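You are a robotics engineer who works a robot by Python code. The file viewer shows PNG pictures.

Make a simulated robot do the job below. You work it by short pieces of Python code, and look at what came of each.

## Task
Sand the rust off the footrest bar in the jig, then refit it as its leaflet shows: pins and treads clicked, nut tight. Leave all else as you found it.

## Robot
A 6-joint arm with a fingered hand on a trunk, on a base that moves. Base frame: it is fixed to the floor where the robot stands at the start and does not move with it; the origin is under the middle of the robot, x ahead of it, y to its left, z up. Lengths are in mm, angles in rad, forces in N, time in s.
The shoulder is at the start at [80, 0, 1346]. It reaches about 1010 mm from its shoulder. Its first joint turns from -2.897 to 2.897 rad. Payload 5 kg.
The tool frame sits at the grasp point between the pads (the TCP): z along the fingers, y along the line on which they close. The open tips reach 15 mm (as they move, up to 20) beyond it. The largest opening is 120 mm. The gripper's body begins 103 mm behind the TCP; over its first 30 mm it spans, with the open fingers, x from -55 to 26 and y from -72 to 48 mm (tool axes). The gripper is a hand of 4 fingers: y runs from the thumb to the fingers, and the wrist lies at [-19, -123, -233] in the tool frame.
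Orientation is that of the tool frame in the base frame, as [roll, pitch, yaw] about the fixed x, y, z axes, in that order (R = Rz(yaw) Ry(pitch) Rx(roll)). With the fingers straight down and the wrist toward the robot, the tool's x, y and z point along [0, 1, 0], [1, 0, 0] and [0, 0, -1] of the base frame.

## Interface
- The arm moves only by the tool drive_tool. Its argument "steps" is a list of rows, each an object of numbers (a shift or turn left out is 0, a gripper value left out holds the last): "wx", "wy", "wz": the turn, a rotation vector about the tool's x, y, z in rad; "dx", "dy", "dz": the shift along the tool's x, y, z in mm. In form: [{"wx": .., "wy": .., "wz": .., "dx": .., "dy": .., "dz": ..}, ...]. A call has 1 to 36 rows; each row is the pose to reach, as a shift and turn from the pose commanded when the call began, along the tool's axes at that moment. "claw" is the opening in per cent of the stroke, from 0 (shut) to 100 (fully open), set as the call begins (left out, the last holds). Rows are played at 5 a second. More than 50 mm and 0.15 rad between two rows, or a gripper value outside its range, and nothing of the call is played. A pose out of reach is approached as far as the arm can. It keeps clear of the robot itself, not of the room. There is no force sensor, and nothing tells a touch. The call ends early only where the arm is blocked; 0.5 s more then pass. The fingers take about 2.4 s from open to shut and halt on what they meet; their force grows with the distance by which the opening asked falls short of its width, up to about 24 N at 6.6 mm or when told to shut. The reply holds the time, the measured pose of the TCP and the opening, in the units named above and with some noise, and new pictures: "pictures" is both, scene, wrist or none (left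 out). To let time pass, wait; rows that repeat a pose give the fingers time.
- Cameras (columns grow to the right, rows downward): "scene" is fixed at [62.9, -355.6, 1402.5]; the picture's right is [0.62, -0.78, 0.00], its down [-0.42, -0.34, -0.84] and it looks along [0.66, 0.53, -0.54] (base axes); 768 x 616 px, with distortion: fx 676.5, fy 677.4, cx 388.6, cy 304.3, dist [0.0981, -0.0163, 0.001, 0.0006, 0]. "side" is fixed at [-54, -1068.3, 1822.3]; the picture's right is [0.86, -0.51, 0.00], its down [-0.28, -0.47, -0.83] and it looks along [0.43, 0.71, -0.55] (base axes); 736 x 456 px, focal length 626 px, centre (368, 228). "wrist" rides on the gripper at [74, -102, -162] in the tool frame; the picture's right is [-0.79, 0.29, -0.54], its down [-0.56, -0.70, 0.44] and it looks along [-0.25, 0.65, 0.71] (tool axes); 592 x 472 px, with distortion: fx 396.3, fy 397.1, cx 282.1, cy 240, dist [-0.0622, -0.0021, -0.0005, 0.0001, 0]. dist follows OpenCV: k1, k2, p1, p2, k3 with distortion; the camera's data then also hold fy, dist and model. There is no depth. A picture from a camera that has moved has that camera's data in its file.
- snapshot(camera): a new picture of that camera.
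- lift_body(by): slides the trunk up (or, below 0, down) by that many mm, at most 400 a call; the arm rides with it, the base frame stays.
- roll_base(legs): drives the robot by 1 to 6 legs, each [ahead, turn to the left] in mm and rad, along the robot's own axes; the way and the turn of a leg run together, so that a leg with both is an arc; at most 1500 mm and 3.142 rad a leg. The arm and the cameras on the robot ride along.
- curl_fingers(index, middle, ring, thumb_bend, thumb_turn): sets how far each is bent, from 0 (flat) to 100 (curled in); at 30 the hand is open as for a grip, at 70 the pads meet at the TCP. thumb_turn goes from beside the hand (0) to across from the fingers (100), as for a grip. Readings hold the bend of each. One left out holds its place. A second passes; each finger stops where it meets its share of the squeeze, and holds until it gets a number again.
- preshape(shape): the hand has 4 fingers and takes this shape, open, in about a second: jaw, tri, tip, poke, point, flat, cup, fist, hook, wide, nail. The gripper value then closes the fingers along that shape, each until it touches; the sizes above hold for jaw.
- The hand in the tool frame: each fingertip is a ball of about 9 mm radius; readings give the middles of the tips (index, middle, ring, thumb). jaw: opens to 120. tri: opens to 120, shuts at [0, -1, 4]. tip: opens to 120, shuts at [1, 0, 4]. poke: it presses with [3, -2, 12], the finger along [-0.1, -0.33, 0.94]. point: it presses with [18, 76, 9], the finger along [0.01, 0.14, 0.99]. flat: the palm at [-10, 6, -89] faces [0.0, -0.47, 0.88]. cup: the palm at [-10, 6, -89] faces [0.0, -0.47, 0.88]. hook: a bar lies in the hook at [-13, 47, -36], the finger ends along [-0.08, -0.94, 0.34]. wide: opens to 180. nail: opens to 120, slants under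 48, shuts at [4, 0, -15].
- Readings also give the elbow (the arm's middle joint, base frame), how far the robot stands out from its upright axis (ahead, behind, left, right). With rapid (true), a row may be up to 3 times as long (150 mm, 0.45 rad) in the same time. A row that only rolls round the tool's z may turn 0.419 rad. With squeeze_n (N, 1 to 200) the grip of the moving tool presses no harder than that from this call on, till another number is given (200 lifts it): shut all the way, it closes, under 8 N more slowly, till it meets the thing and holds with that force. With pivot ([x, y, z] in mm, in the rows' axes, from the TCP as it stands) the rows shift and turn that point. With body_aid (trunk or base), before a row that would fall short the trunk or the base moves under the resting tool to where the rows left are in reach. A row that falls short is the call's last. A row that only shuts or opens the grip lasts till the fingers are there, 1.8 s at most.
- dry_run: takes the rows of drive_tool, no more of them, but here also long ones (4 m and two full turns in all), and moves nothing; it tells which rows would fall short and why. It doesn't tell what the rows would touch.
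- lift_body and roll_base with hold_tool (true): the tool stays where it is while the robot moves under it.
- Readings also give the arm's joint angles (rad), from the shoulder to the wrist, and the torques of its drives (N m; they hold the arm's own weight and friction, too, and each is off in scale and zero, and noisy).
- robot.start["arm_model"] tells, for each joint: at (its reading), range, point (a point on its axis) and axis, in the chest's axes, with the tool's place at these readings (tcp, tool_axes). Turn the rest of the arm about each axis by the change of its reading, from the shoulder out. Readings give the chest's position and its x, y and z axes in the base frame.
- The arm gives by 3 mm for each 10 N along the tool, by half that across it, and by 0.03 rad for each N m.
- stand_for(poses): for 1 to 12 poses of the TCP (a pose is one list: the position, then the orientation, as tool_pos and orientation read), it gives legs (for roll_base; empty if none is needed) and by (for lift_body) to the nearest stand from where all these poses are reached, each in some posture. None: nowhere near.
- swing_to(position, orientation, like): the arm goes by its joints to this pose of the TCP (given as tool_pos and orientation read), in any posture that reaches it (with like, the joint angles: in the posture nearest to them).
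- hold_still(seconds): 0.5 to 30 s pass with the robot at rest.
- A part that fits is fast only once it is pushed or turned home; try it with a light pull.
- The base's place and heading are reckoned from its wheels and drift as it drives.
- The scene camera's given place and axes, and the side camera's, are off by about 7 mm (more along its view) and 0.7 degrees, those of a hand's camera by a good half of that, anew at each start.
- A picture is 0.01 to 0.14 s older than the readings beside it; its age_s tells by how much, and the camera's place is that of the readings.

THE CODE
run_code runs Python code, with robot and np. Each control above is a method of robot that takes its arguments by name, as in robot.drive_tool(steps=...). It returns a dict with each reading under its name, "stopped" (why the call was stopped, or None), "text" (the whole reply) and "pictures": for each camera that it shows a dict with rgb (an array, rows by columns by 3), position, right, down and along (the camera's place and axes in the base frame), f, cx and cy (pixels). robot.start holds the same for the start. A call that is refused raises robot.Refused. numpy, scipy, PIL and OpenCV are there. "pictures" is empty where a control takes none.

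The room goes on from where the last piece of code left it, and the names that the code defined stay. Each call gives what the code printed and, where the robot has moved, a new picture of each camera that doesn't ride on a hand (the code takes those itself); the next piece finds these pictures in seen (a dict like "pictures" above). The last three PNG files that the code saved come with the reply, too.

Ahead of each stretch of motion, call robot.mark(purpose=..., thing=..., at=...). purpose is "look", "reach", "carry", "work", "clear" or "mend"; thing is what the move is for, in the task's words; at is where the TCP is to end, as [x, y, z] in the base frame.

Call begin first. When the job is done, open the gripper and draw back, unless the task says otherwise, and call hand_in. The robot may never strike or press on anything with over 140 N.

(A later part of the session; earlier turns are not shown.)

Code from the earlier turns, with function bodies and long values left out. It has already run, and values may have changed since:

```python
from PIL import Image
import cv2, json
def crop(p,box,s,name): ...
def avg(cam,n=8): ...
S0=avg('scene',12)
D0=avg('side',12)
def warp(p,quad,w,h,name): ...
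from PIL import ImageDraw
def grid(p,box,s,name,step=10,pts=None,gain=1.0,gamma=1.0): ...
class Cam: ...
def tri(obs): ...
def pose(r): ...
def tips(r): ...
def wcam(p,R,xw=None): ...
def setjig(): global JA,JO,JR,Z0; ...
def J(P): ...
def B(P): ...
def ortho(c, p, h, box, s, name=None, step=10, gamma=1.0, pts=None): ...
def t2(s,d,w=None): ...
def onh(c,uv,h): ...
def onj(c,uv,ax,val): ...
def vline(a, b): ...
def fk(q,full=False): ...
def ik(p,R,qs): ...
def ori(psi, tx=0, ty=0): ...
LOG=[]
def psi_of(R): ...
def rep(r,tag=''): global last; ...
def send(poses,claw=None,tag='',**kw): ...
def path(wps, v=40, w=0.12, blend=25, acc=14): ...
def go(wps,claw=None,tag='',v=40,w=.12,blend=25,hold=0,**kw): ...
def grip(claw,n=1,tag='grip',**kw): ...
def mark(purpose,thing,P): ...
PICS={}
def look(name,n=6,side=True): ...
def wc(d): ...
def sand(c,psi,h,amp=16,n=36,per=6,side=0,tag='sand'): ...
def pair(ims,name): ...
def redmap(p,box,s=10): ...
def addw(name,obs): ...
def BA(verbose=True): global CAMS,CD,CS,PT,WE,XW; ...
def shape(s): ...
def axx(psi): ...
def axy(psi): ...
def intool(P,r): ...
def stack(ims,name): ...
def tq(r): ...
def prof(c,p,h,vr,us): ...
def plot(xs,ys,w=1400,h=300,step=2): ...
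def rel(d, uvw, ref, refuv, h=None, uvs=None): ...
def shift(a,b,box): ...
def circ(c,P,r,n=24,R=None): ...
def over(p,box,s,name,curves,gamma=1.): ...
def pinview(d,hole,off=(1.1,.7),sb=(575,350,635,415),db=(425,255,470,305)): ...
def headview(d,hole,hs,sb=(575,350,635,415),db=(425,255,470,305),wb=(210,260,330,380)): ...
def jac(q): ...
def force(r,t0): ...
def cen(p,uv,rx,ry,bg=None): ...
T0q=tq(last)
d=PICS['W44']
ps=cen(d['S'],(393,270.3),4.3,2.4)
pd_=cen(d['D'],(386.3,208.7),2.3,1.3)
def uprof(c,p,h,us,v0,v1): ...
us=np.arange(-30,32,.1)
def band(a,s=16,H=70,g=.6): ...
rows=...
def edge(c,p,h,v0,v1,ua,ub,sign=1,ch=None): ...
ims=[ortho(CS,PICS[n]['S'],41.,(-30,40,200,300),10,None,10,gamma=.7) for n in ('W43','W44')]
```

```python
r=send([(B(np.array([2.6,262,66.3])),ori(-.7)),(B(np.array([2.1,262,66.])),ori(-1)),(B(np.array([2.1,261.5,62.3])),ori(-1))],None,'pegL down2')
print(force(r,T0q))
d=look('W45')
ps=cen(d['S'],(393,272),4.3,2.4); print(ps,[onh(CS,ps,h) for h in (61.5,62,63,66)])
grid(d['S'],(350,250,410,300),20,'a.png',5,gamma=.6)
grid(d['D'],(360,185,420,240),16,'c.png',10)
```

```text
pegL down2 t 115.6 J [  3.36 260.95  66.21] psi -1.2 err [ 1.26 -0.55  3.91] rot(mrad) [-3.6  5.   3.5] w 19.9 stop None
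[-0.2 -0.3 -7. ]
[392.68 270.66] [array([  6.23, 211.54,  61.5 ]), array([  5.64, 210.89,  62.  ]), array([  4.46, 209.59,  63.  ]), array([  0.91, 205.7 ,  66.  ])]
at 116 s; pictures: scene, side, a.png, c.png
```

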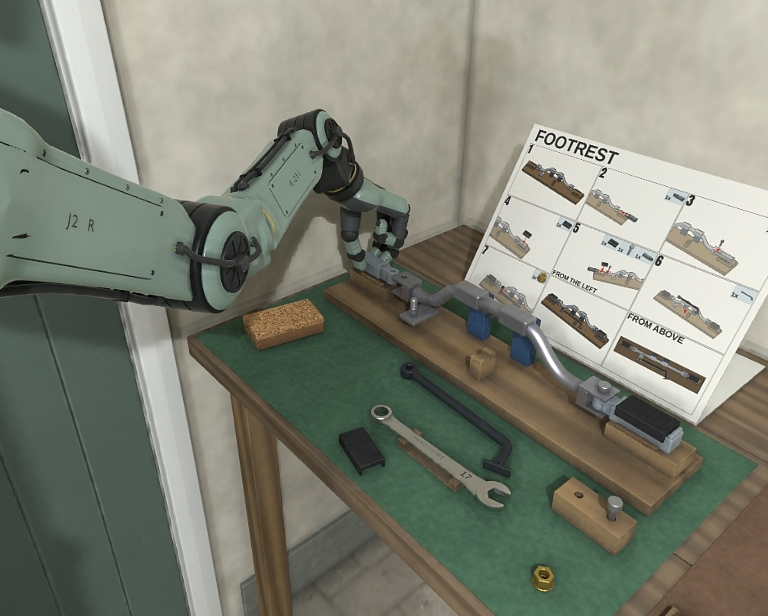

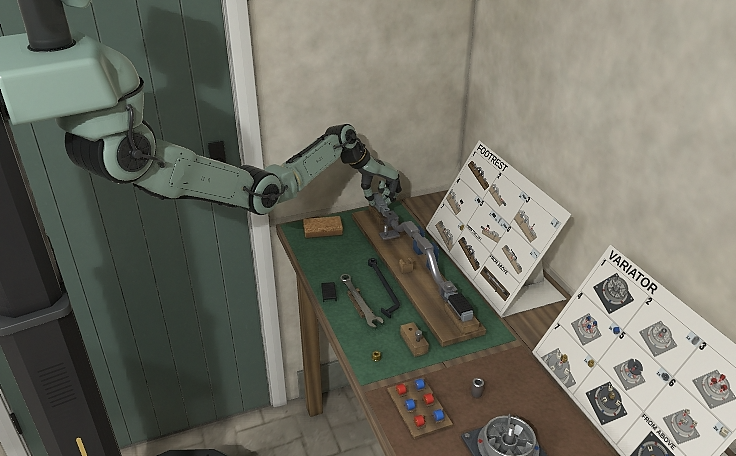

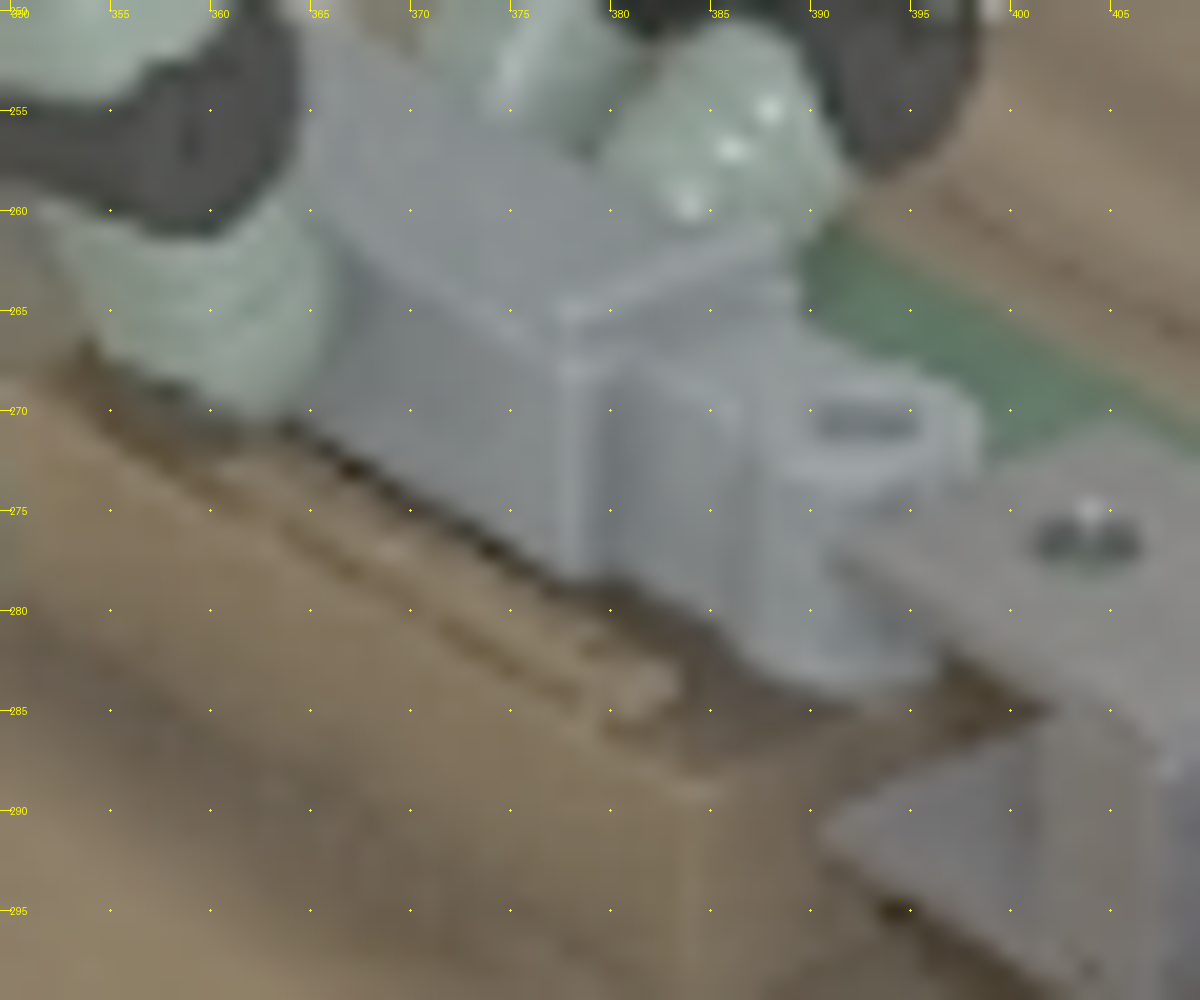

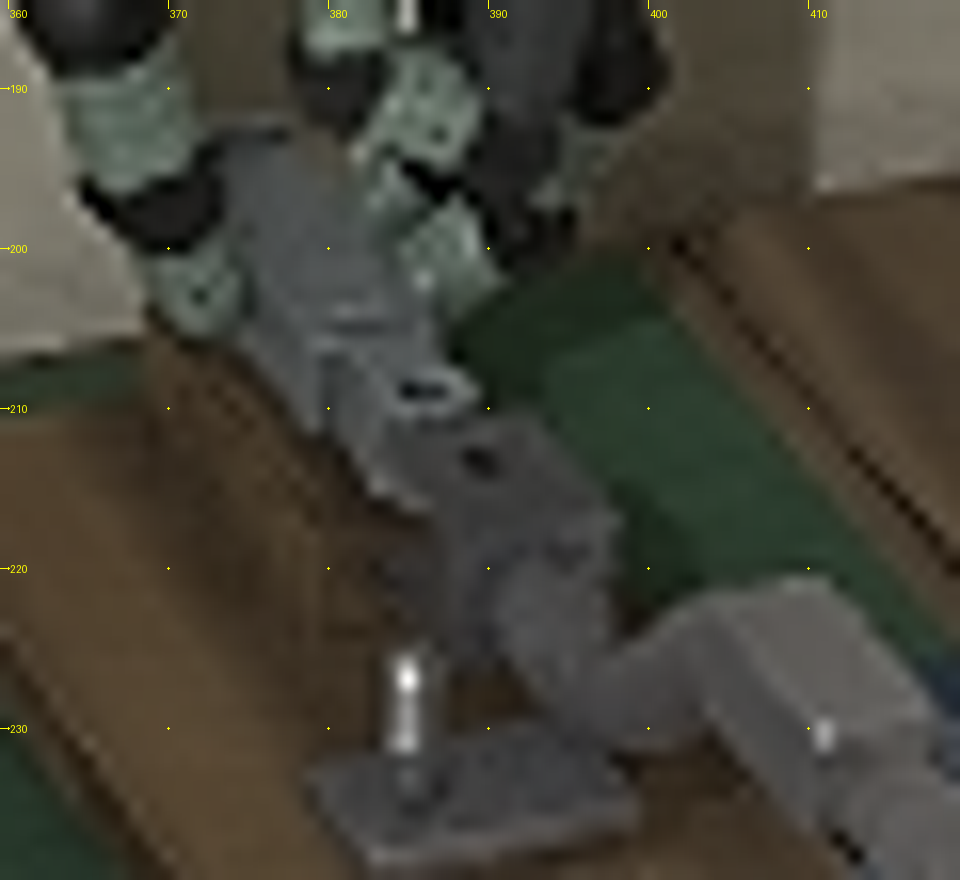

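```python
n='W45'
print(n,'scene',[(v,float(edge(CS,PICS[n]['S'],41,v-3,v+3,-10,0,ch=[-.3,0,1.3]))) for v in range(238,272,5)])
for n in ('W43','W44','W45'):
    c=wc(PICS[n]); print(n,'wrist peg',[(v,float(edge(c,PICS[n]['W'],41,v-2,v+2,-14,-5,ch=[-.5,0,1.5]))) for v in range(268,302,10)], 'support',[(v,float(edge(c,PICS[n]['W'],41,v-3,v+3,-22,-17.5,-1))) for v in range(270,290,5)])
    print(shift(PICS['W43']['W'],PICS[n]['W'],(200,262,232,290)),shift(PICS['W43']['W'],PICS[n]['W'],(172,300,215,326)))
    print(np.round(tq(PICS[n]['r']),2), PICS[n]['r']['fingertips'])
grid(PICS['W45']['W'],(160,250,460,460),4,'a.png',20,gamma=.7)
# how did the right peg go in?
for l in LOG:
    pass
print(type(LOG[0]), len(LOG))
```

```text
W45 scene [(238, -5.6), (243, -5.4), (248, -5.15), (253, -5.7), (258, -5.65), (263, -5.45), (268, -5.2)]
W43 wrist peg [(268, -7.95), (278, -8.15), (288, -8.5), (298, -8.7)] support [(270, -18.65), (275, -18.65), (280, -18.6), (285, -18.55)]
(array([0., 0.]), 0.9997710585594177) (array([0., 0.]), 0.9994754195213318)
[ 2.66 36.6  -1.99 10.76 -0.97  1.21  0.04] [[12.1, 17.3, 4.9], [-10.3, 18.1, 5.0], [-31.8, -5.7, -78.0], [0.1, -21.7, 3.3]]
W44 wrist peg [(268, -9.5), (278, -9.75), (288, -9.95), (298, -10.2)] support [(270, -19.45), (275, -19.3), (280, -19.3), (285, -19.35)]
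(array([ 0.25, -0.38]), 0.960395872592926) (array([ 0.12, -0.25]), 0.9828107953071594)
[ 3.26 30.88 -2.17  8.75 -0.98  0.82 -0.03] [[12.1, 17.3, 4.9], [-10.3, 18.1, 5.0], [-31.8, -5.7, -78.0], [0.1, -21.7, 3.3]]
W45 wrist peg [(268, -9.95), (278, -10.1), (288, -10.2), (298, -10.2)] support [(270, -19.3), (275, -18.85), (280, -18.95), (285, -19.2)]
(array([ 0.12, -0.62]), 0.8999390006065369) (array([ 0.12, -0.12]), 0.9696756601333618)
[ 2.76 29.92 -2.18  8.09 -0.63  0.44 -0.07] [[12.1, 17.3, 4.9], [-10.3, 18.1, 5.0], [-31.8, -5.7, -78.0], [0.1, -21.7, 3.3]]
<class 'tuple'> 69
at 116 s; pictures: a.png
```

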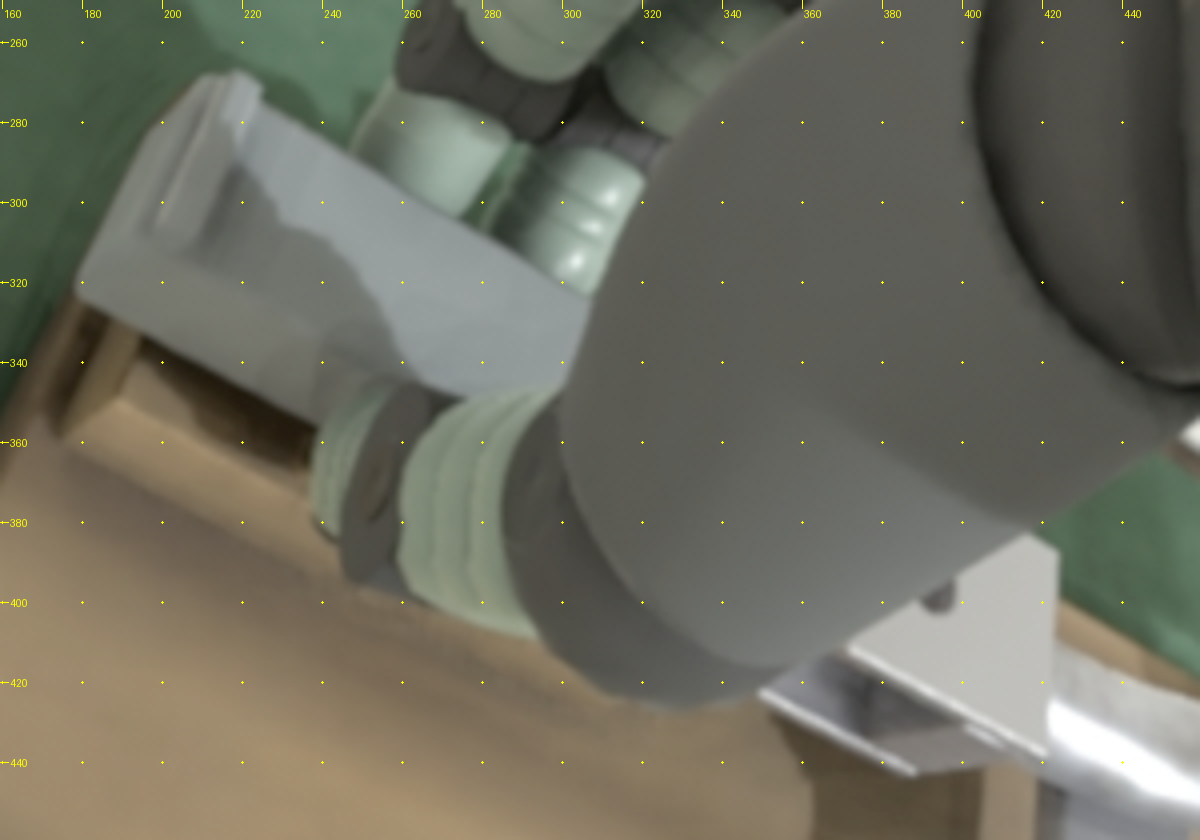

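```python
r=send([(B(np.array([3.0,261.5,68.])),ori(-1.2)),(B(np.array([4.6,261.5,67.5])),ori(-1.3)),(B(np.array([4.6,261.5,62.3])),ori(-1.3))],None,'pegL down3')
print(force(r,T0q))
d=look('W46')
ps=cen(d['S'],(393.5,272),4.3,2.4); print(ps,[onh(CS,ps,h) for h in (61.5,62,63,66)])
grid(d['S'],(350,250,410,300),20,'a.png',5,gamma=.6)
grid(d['D'],(360,185,420,240),16,'c.png',10)
n='W46';c=wc(PICS[n]); print(n,'wrist peg',[(v,float(edge(c,PICS[n]['W'],41,v-2,v+2,-14,-5,ch=[-.5,0,1.5]))) for v in range(268,302,10)], 'support',[(v,float(edge(c,PICS[n]['W'],41,v-3,v+3,-22,-17.5,-1))) for v in range(270,290,5)])
```

```text
pegL down3 t 116.6 J [  4.38 259.1   63.61] psi -1.2 err [-0.22 -2.4   1.31] rot(mrad) [-1.6  4.  -1.7] w 20.3 stop None
[ 0.1 -0.  -1.4]
[393.65 272.63] [array([  3.12, 205.72,  61.5 ]), array([  2.54, 205.08,  62.  ]), array([  1.36, 203.79,  63.  ]), array([ -2.17, 199.93,  66.  ])]
W46 wrist peg [(268, -9.9), (278, -9.75), (288, -9.6), (298, -9.45)] support [(270, -18.9), (275, -18.85), (280, -19.8), (285, -19.8)]
at 117 s; pictures: scene, side, a.png, c.png
```

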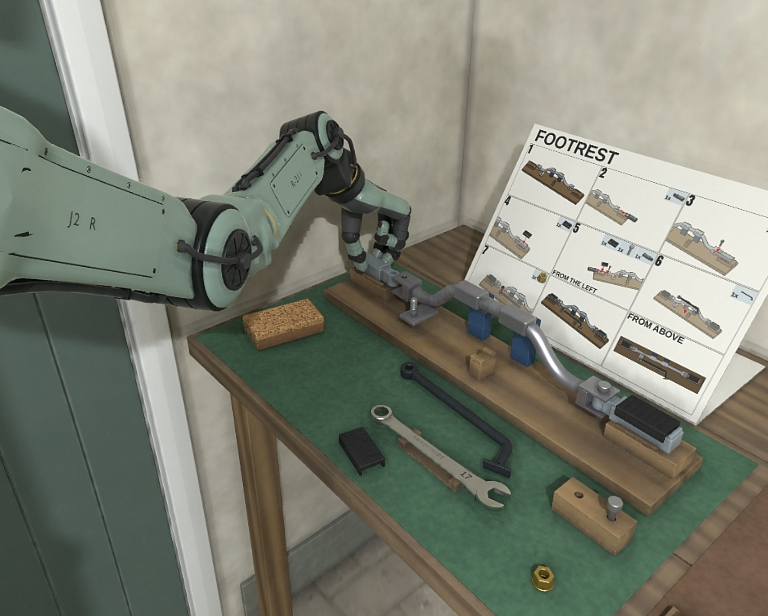

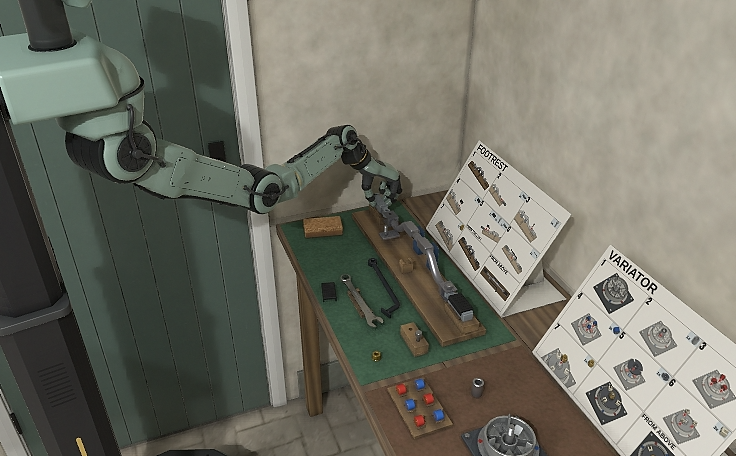

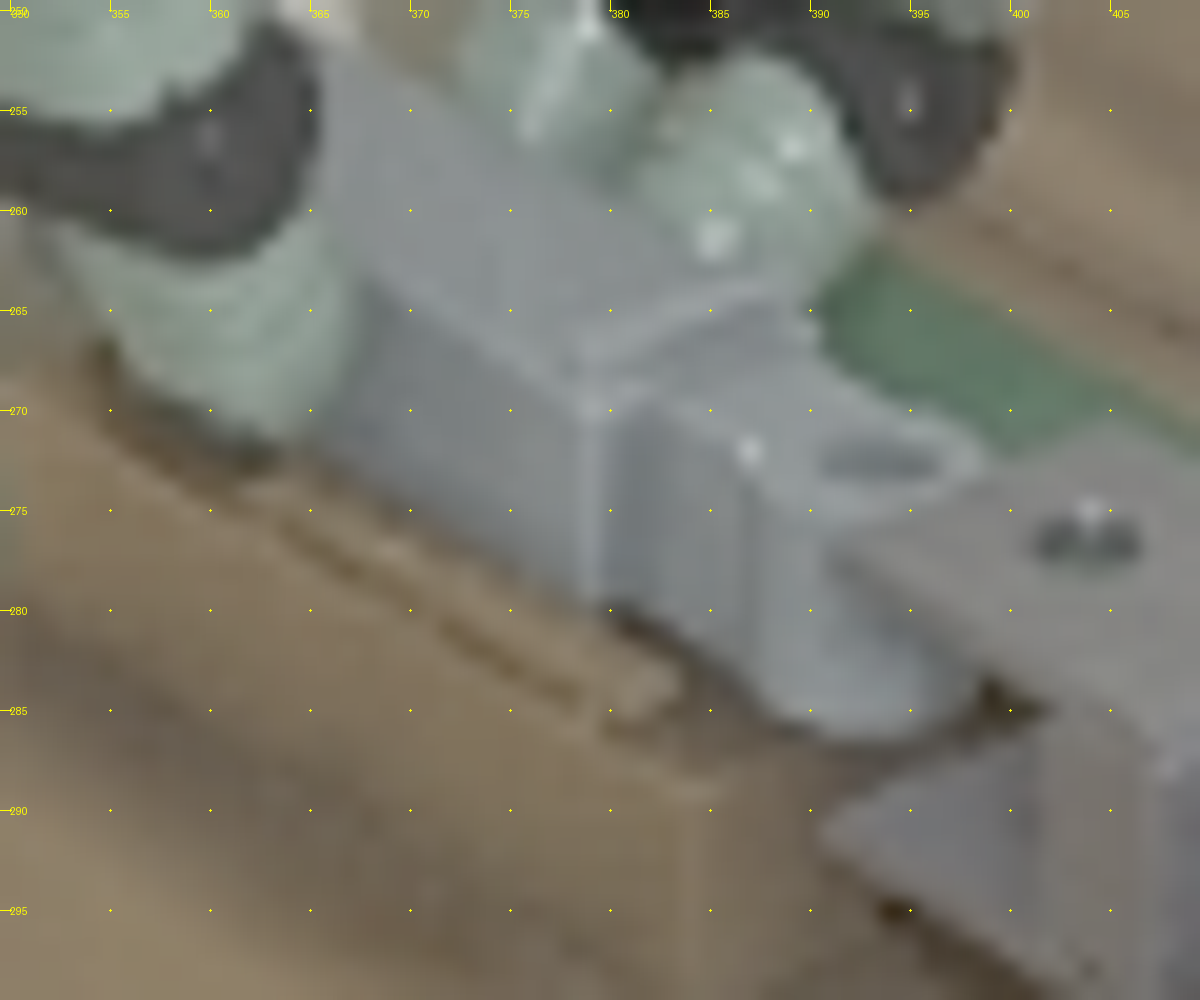

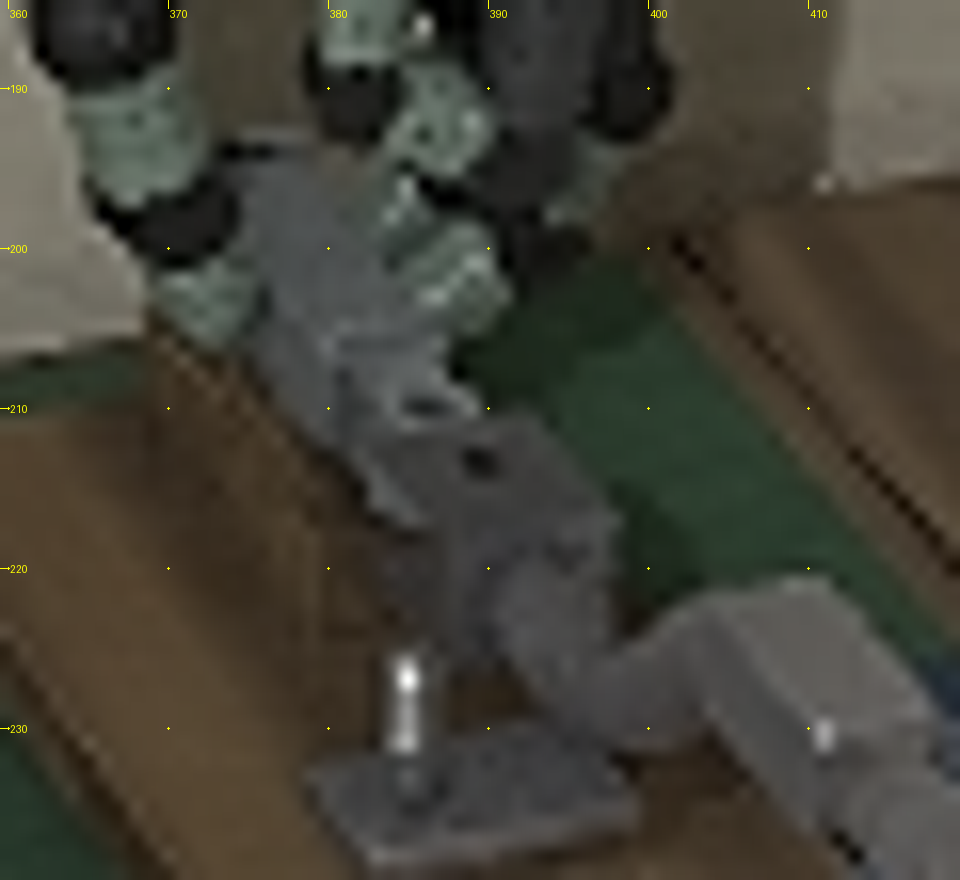

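```python
def imedge(p,p0,p1,n=5,w=5,ch=(0,0,1),sign=1):
    from scipy.ndimage import gaussian_filter1d as gf
    p0=np.array(p0,float);p1=np.array(p1,float);t=(p1-p0)/np.linalg.norm(p1-p0);nn=np.array([-t[1],t[0]]);out=[]
    L=np.linalg.norm(p1-p0)
    for s in np.linspace(0,L,n):
        S,N=np.meshgrid(s+np.arange(-3,3.1,.5),np.arange(-w,w,.05))
        uv=(p0+S[...,None]*t+N[...,None]*nn).astype(np.float32)
        a=(cv2.remap(p['rgb'].astype(np.float32),uv[...,0],uv[...,1],cv2.INTER_CUBIC)@np.array(ch)).mean(1)
        g=gf(a,14,order=1)*sign; out.append(round(float(N[g[10:-10].argmax()+10,0]),2))
    return out
for n in ('W42','W43','W45','W46'):
    p=PICS[n]['W']; print(n,'far',imedge(p,(231,279.5),(300,320.6),6,ch=(.5,-1,1)),'near',imedge(p,(186,328),(232,353.4),5,ch=(0,0,1),sign=-1))
d=PICS['W46']
pd_=cen(d['D'],(386.0,209.9),2.3,1.2); ps=cen(d['S'],(393.5,272.5),4.3,2.2)
print(pd_,ps,[(onh(CD,pd_,h),onh(CS,ps,h)) for h in (62,62.5,63)])
c=wc(d); print('clevis near edge',[float(edge(c,d['W'],66.6,v-3,v+3,-15,-9,-1)) for v in (160,170,180)],'far',[float(edge(c,d['W'],66.6,v-1,v+1,14,21,-1)) for v in (157,)])
print('far top',[onh(c,q,d['r']['tool_pos'][2]-JO[2]-2.0) for q in ((231,279.5),(300,320.6))])
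grid(d['W'],(160,250,460,460),4,'a.png',20,gamma=.7)
```

```text
W42 far [-1.15, -0.85, 0.35, 0.55, -0.3, 1.15] near [-1.55, -1.4, -1.3, -1.3, -1.4]
W43 far [-0.25, 0.55, 1.2, 1.1, 0.3, 1.8] near [-0.05, -0.05, -0.15, -0.45, -0.6]
W45 far [-0.8, -0.45, 0.4, 0.35, -0.5, 1.1] near [-0.3, -0.4, -0.55, -0.6, -0.8]
W46 far [-2.25, -1.3, -0.15, 0.05, -0.35, 1.65] near [-2.1, -1.9, -1.7, -1.5, -1.3]
[386.22 210.  ] [393.55 272.59] [(array([  1.42, 205.64,  62.  ]), array([  2.5 , 205.28,  62.  ])), (array([  1.09, 204.9 ,  62.5 ]), array([  1.92, 204.63,  62.5 ])), (array([  0.77, 204.16,  63.  ]), array([  1.33, 203.99,  63.  ]))]
clevis near edge [-13.8, -13.7, -13.7] far [16.2]
far top [array([ 14.59, 290.34,  61.61]), array([ 14.92, 246.11,  61.61])]
at 117 s; pictures: a.png
```

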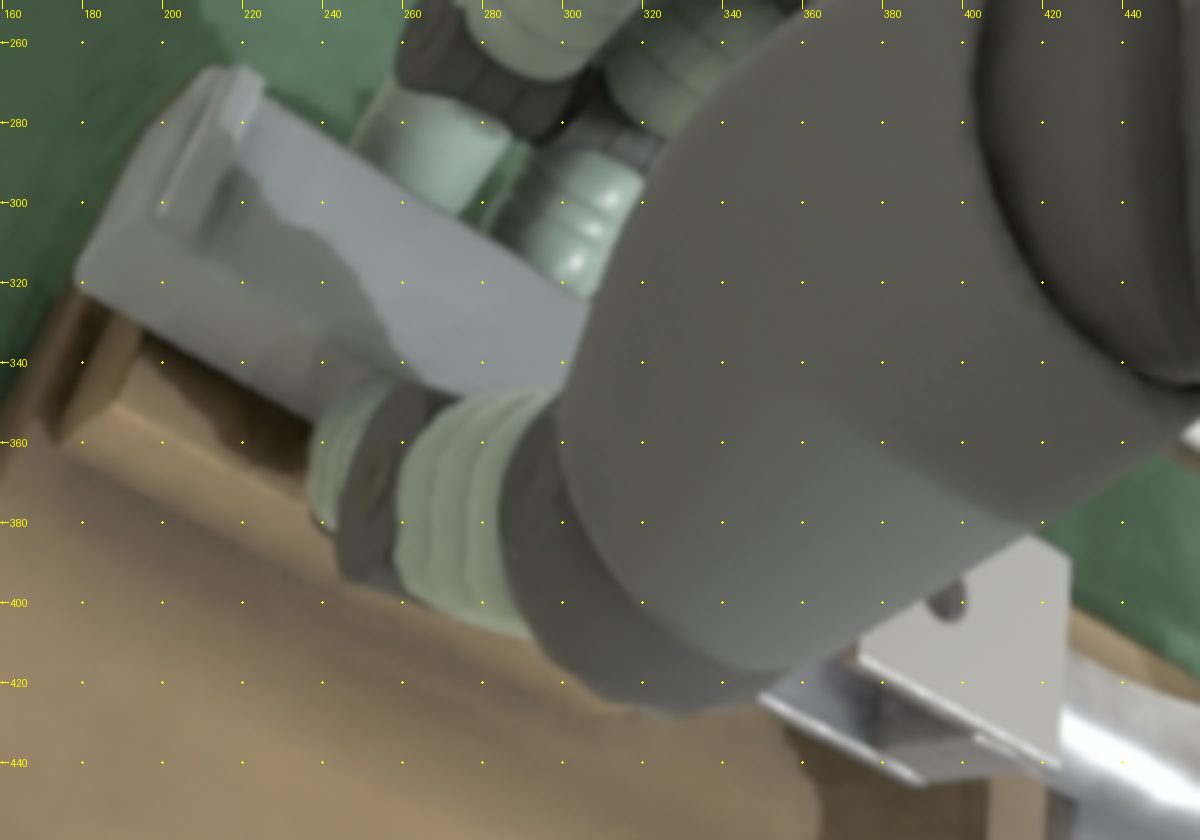

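```python
T0q=tq(PICS['W43']['r'])
r=go([([4.1,256,61.6],ori(-1.3),6),([4.0,235.4,61.6],ori(-1.3),7)],tag='pegL slide',blend=2)
print(force(r,T0q))
d=look('W47')
grid(d['S'],(360,255,420,305),20,'a.png',5,gamma=.6)
grid(d['D'],(360,185,420,240),16,'c.png',10)
grid(d['W'],(160,250,460,460),4,'b.png',20,gamma=.7)
```

```text
pegL slide t 117.9 J [  4.53 236.1   63.11] psi -1.2 err [0.53 0.7  1.51] rot(mrad) [-5.6  4.  -1.7] w 20.4 stop None
[-0.6 -0.9 -3.6]
at 118 s; pictures: scene, side, a.png, c.png, b.png
```

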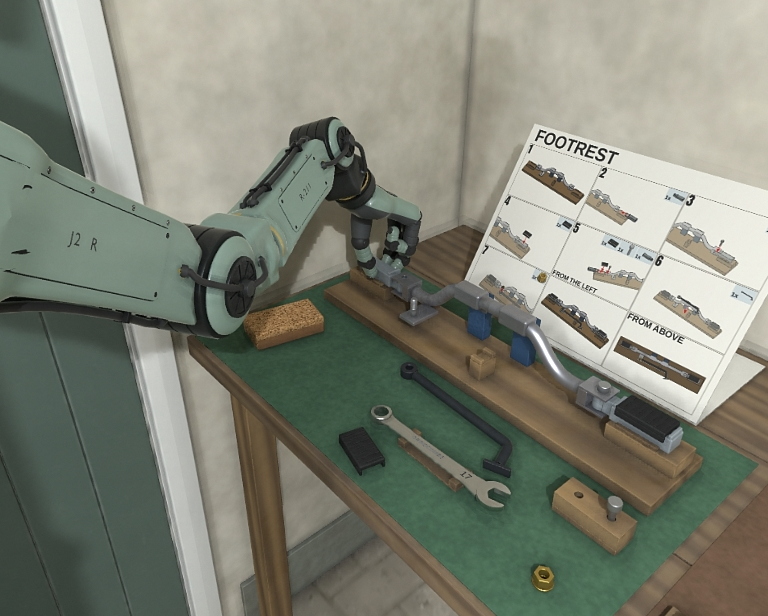

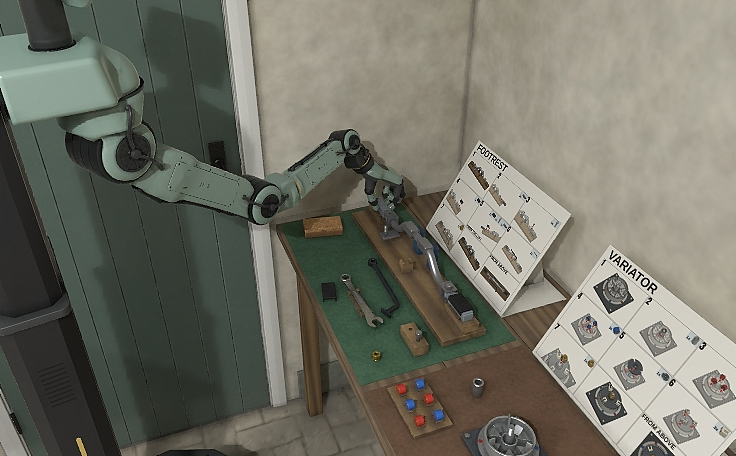

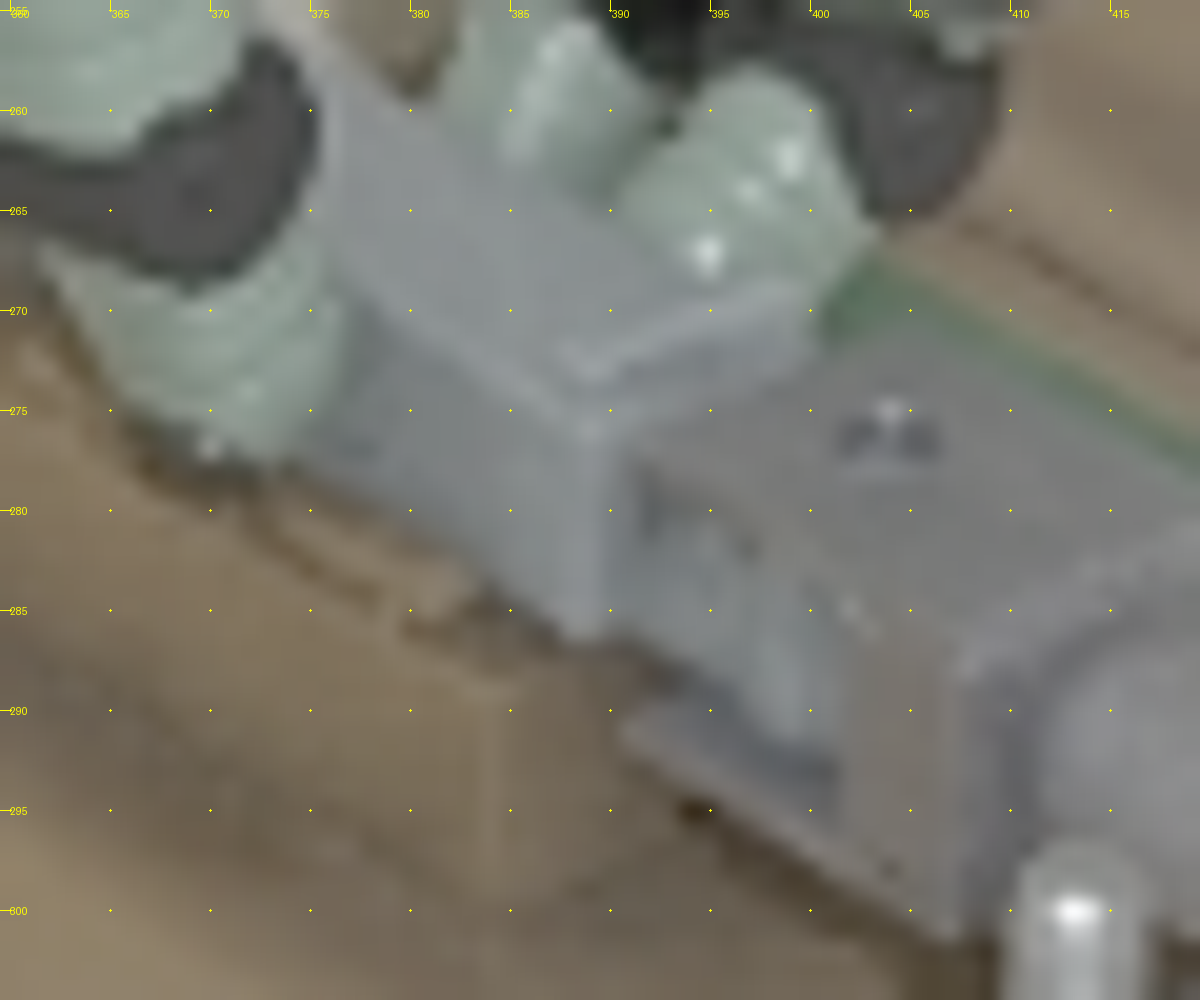

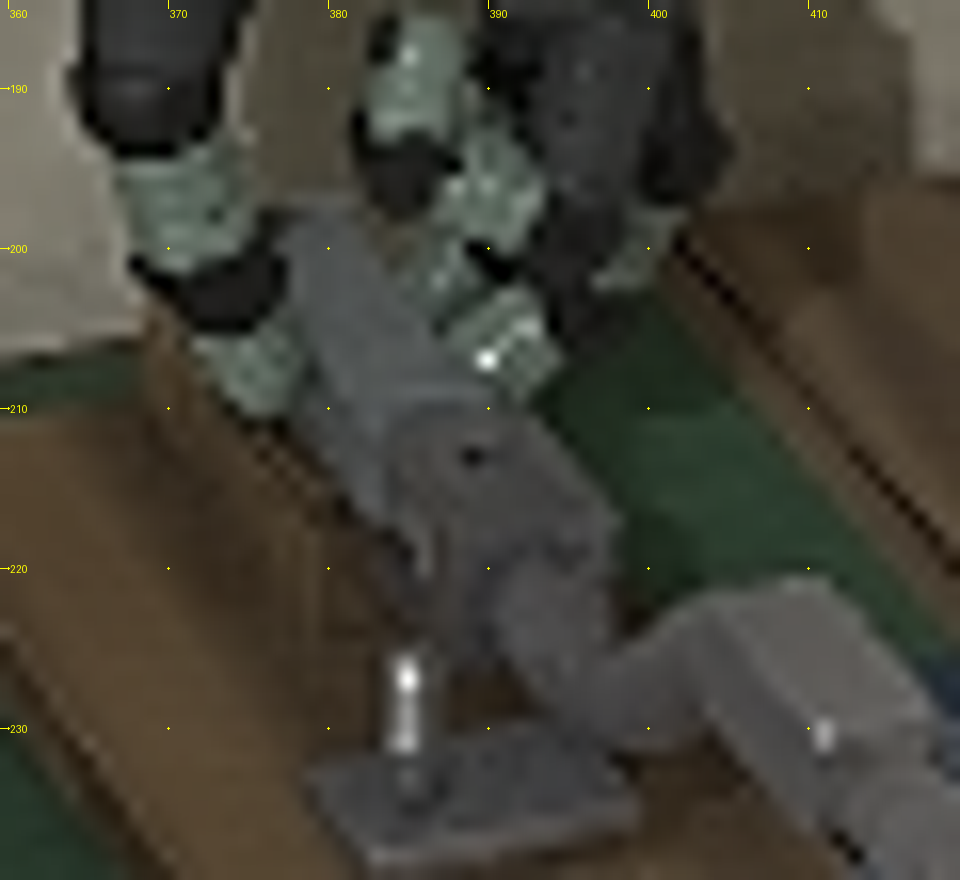

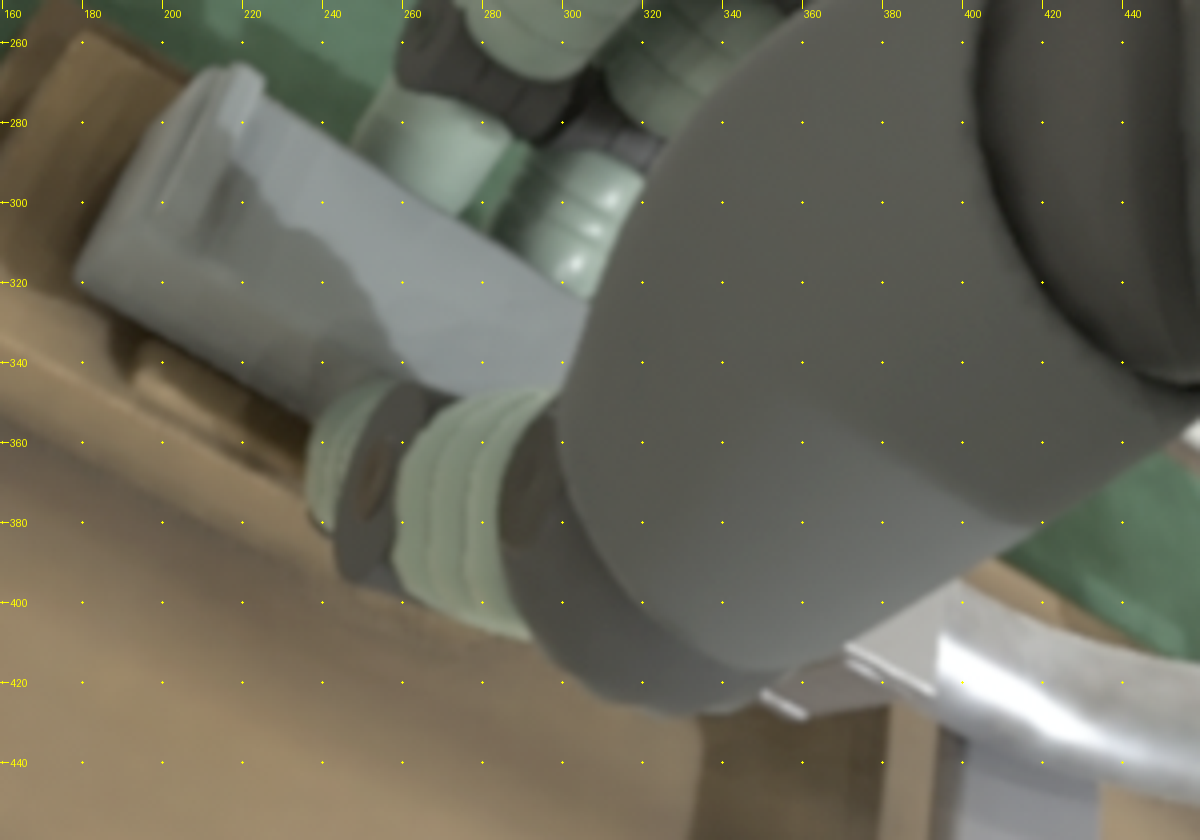

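```python
a,b=PICS['W46'],PICS['W47']
def colpeak(p,x0,x1,y0,y1):
    g=p['rgb'].astype(float).mean(-1)[y0:y1,x0:x1].mean(0); i=g.argmax(); return x0+i+.5*(g[i-1]-g[i+1])/(g[i-1]-2*g[i]+g[i+1])
xa=colpeak(a['S'],376,382,271,278); xb=colpeak(b['S'],386,392,277,284); print(xa,xb)
Pa=onj(CS,(xa,274),0,-11.); Pb=onj(CS,(xb,280),0,-11.); print(Pa,Pb,Pb-Pa)
# hand motion from the wrist camera
for nm,uva,uvb in (('corner',(423.5,441),(393,423)),):
    ca=wc(a); print(onh(ca,uva,66.3),onh(ca,uvb,66.3), onh(wc(b),uvb,66.3))
grid(a['W'],(365,395,435,455),12,'a.png',10); grid(b['W'],(335,380,405,440),12,'b.png',10)
print(shift(a['W'],b['W'],(200,262,232,290)),shift(a['W'],b['W'],(172,300,215,326)))
c=wc(b); print('rib', [onh(c,q,65) for q in ((225,271),(217,287),(209,309))], 'rear',onh(c,(178,318),42))
print('hole',onh(c,c.proj(PT['holeL']),66.6))
```

```text
378.9179970972424 388.608024691358
[-11.   225.8   55.44] [-11.   201.99  54.77] [  0.   -23.82  -0.67]
[-14.77 153.61  66.3 ] [-13.88 177.61  66.3 ] [-14.04 155.16  66.3 ]
(array([-0.12, -0.38]), 0.9174221158027649) (array([ 0.38, -0.88]), 0.8479426503181458)
rib [array([ 14.64, 272.91,  65.  ]), array([  4.37, 273.22,  65.  ]), array([ -7.93, 272.33,  65.  ])] rear [ -8.47 279.44  42.  ]
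hole [  0.56 178.6   66.6 ]
at 118 s; pictures: a.png, b.png
```

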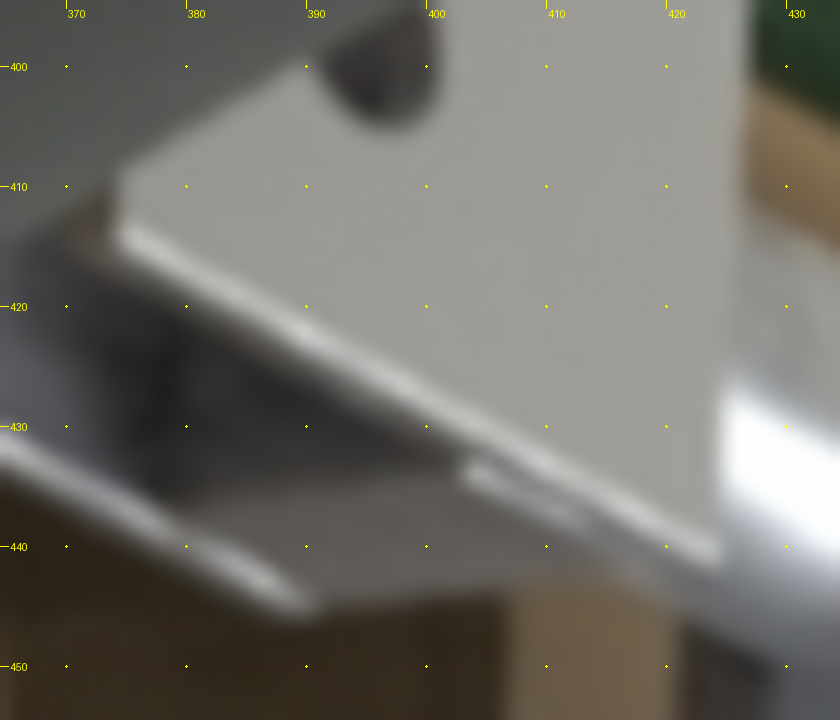

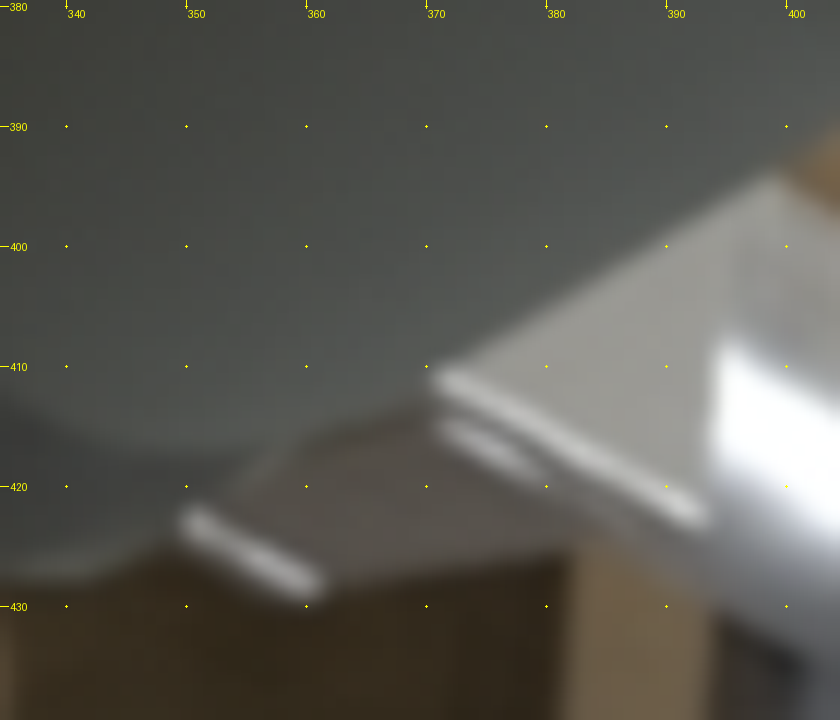

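```python
r=send([(B(np.array([3.9,233.0,61.9])),ori(-1.2))],None,'pegL home')
print(force(r,T0q))
d=look('W48'); b=d
xb=colpeak(b['S'],386,393,277,284); print(xb,onj(CS,(xb,280.5),0,-11.))
grid(b['W'],(335,380,405,440),12,'b.png',10)
grid(d['S'],(360,255,420,305),20,'a.png',5,gamma=.6)
print(shift(PICS['W47']['W'],b['W'],(200,262,232,290)),shift(PICS['W47']['W'],b['W'],(378,402,402,430)),shift(PICS['W47']['W'],b['W'],(184,326,205,352)))
```

```text
pegL home t 118.4 J [  4.18 232.18  62.41] psi -1.2 err [ 0.28 -0.82  0.51] rot(mrad) [-3.6  2.   0. ] w 19.9 stop None
[ 0.6 -0.6 -3.8]
389.7080745341615 [-11.   199.33  55.03]
(array([-0.12,  0.75]), 0.9750919342041016) (array([-3.62, -1.88]), 0.7629822492599487) (array([-4.62, -2.5 ]), 0.8392986059188843)
at 118 s; pictures: scene, side, b.png, a.png
```

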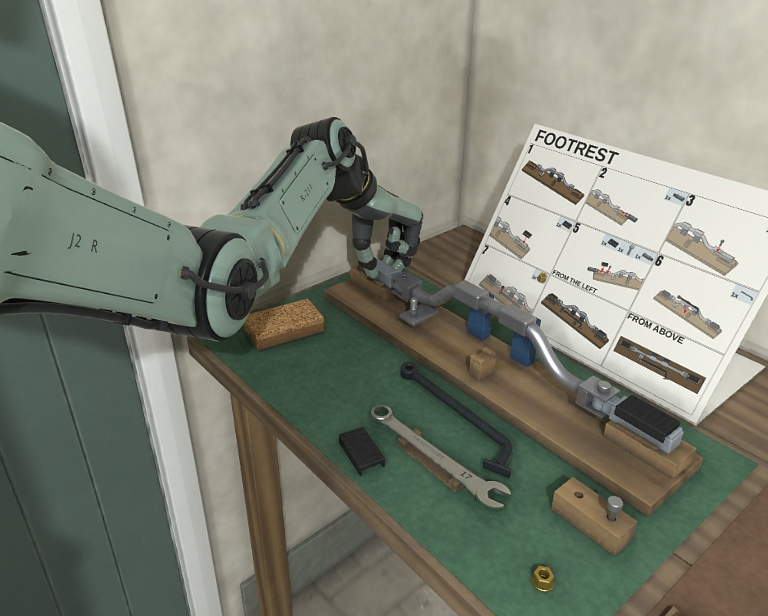

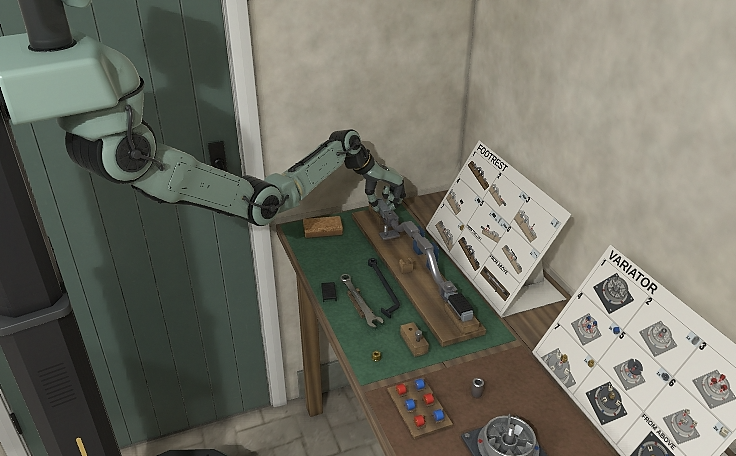

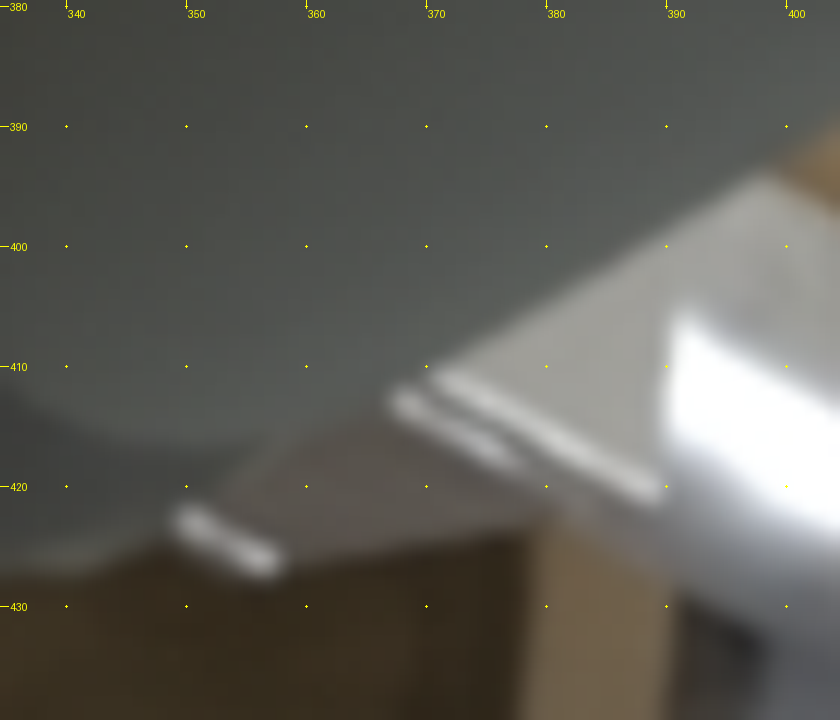

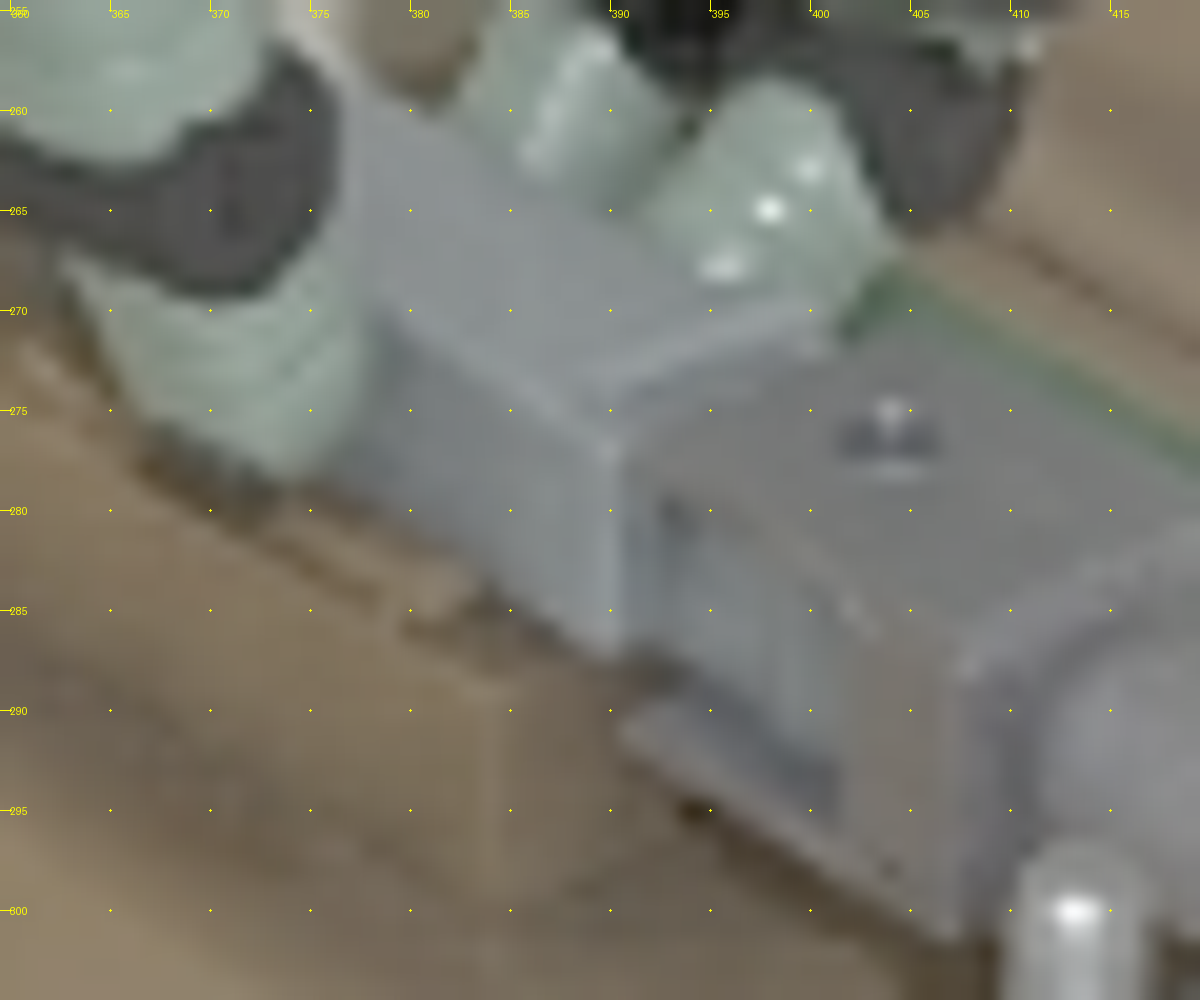

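```python
mark('clear','left peg',[-5,185,115])
r=grip(28,2)
r=go([([3.9,233,92],ori(-1.2),15),([-5,185,115],ori(0),30)],tag='clear pegL',blend=12)
d=look('W49')
c=wc(d); q=c.proj(PT['holeL']); print(q)
Image.fromarray(d['W']['rgb'].astype(np.uint8)).resize((1184,944),Image.BICUBIC).save('a.png')
grid(d['W'],(int(q[0])-25,int(q[1])-25,int(q[0])+25,int(q[1])+25),20,'b.png',10,gamma=.7)
ortho(c,d['W'],64.,(-30,30,150,290),8,'c.png',10,gamma=.8)
```

```text
grip t 120.0 J [  4.23 231.89  61.71] psi -1.2 err [ 0.33 -1.11 -0.19] rot(mrad) [-2.6  3.   0. ] w 35.6 stop None
 tips [[12.1, 26.3, 5.5], [-11.2, 26.2, 4.5], [-33.5, -8.2, -66.2], [0.2, -27.4, 2.3]] bend [59.0, 59.0, 95.0, 58.0, 100.0]
clear pegL t 121.3 J [ -5.27 184.94 114.11] psi -0.3 err [-0.27 -0.06 -0.89] rot(mrad) [-5.6  4.   5. ] w 35.5 stop None
[247.1  345.11]
at 121 s; pictures: scene, side, a.png, b.png, c.png
```

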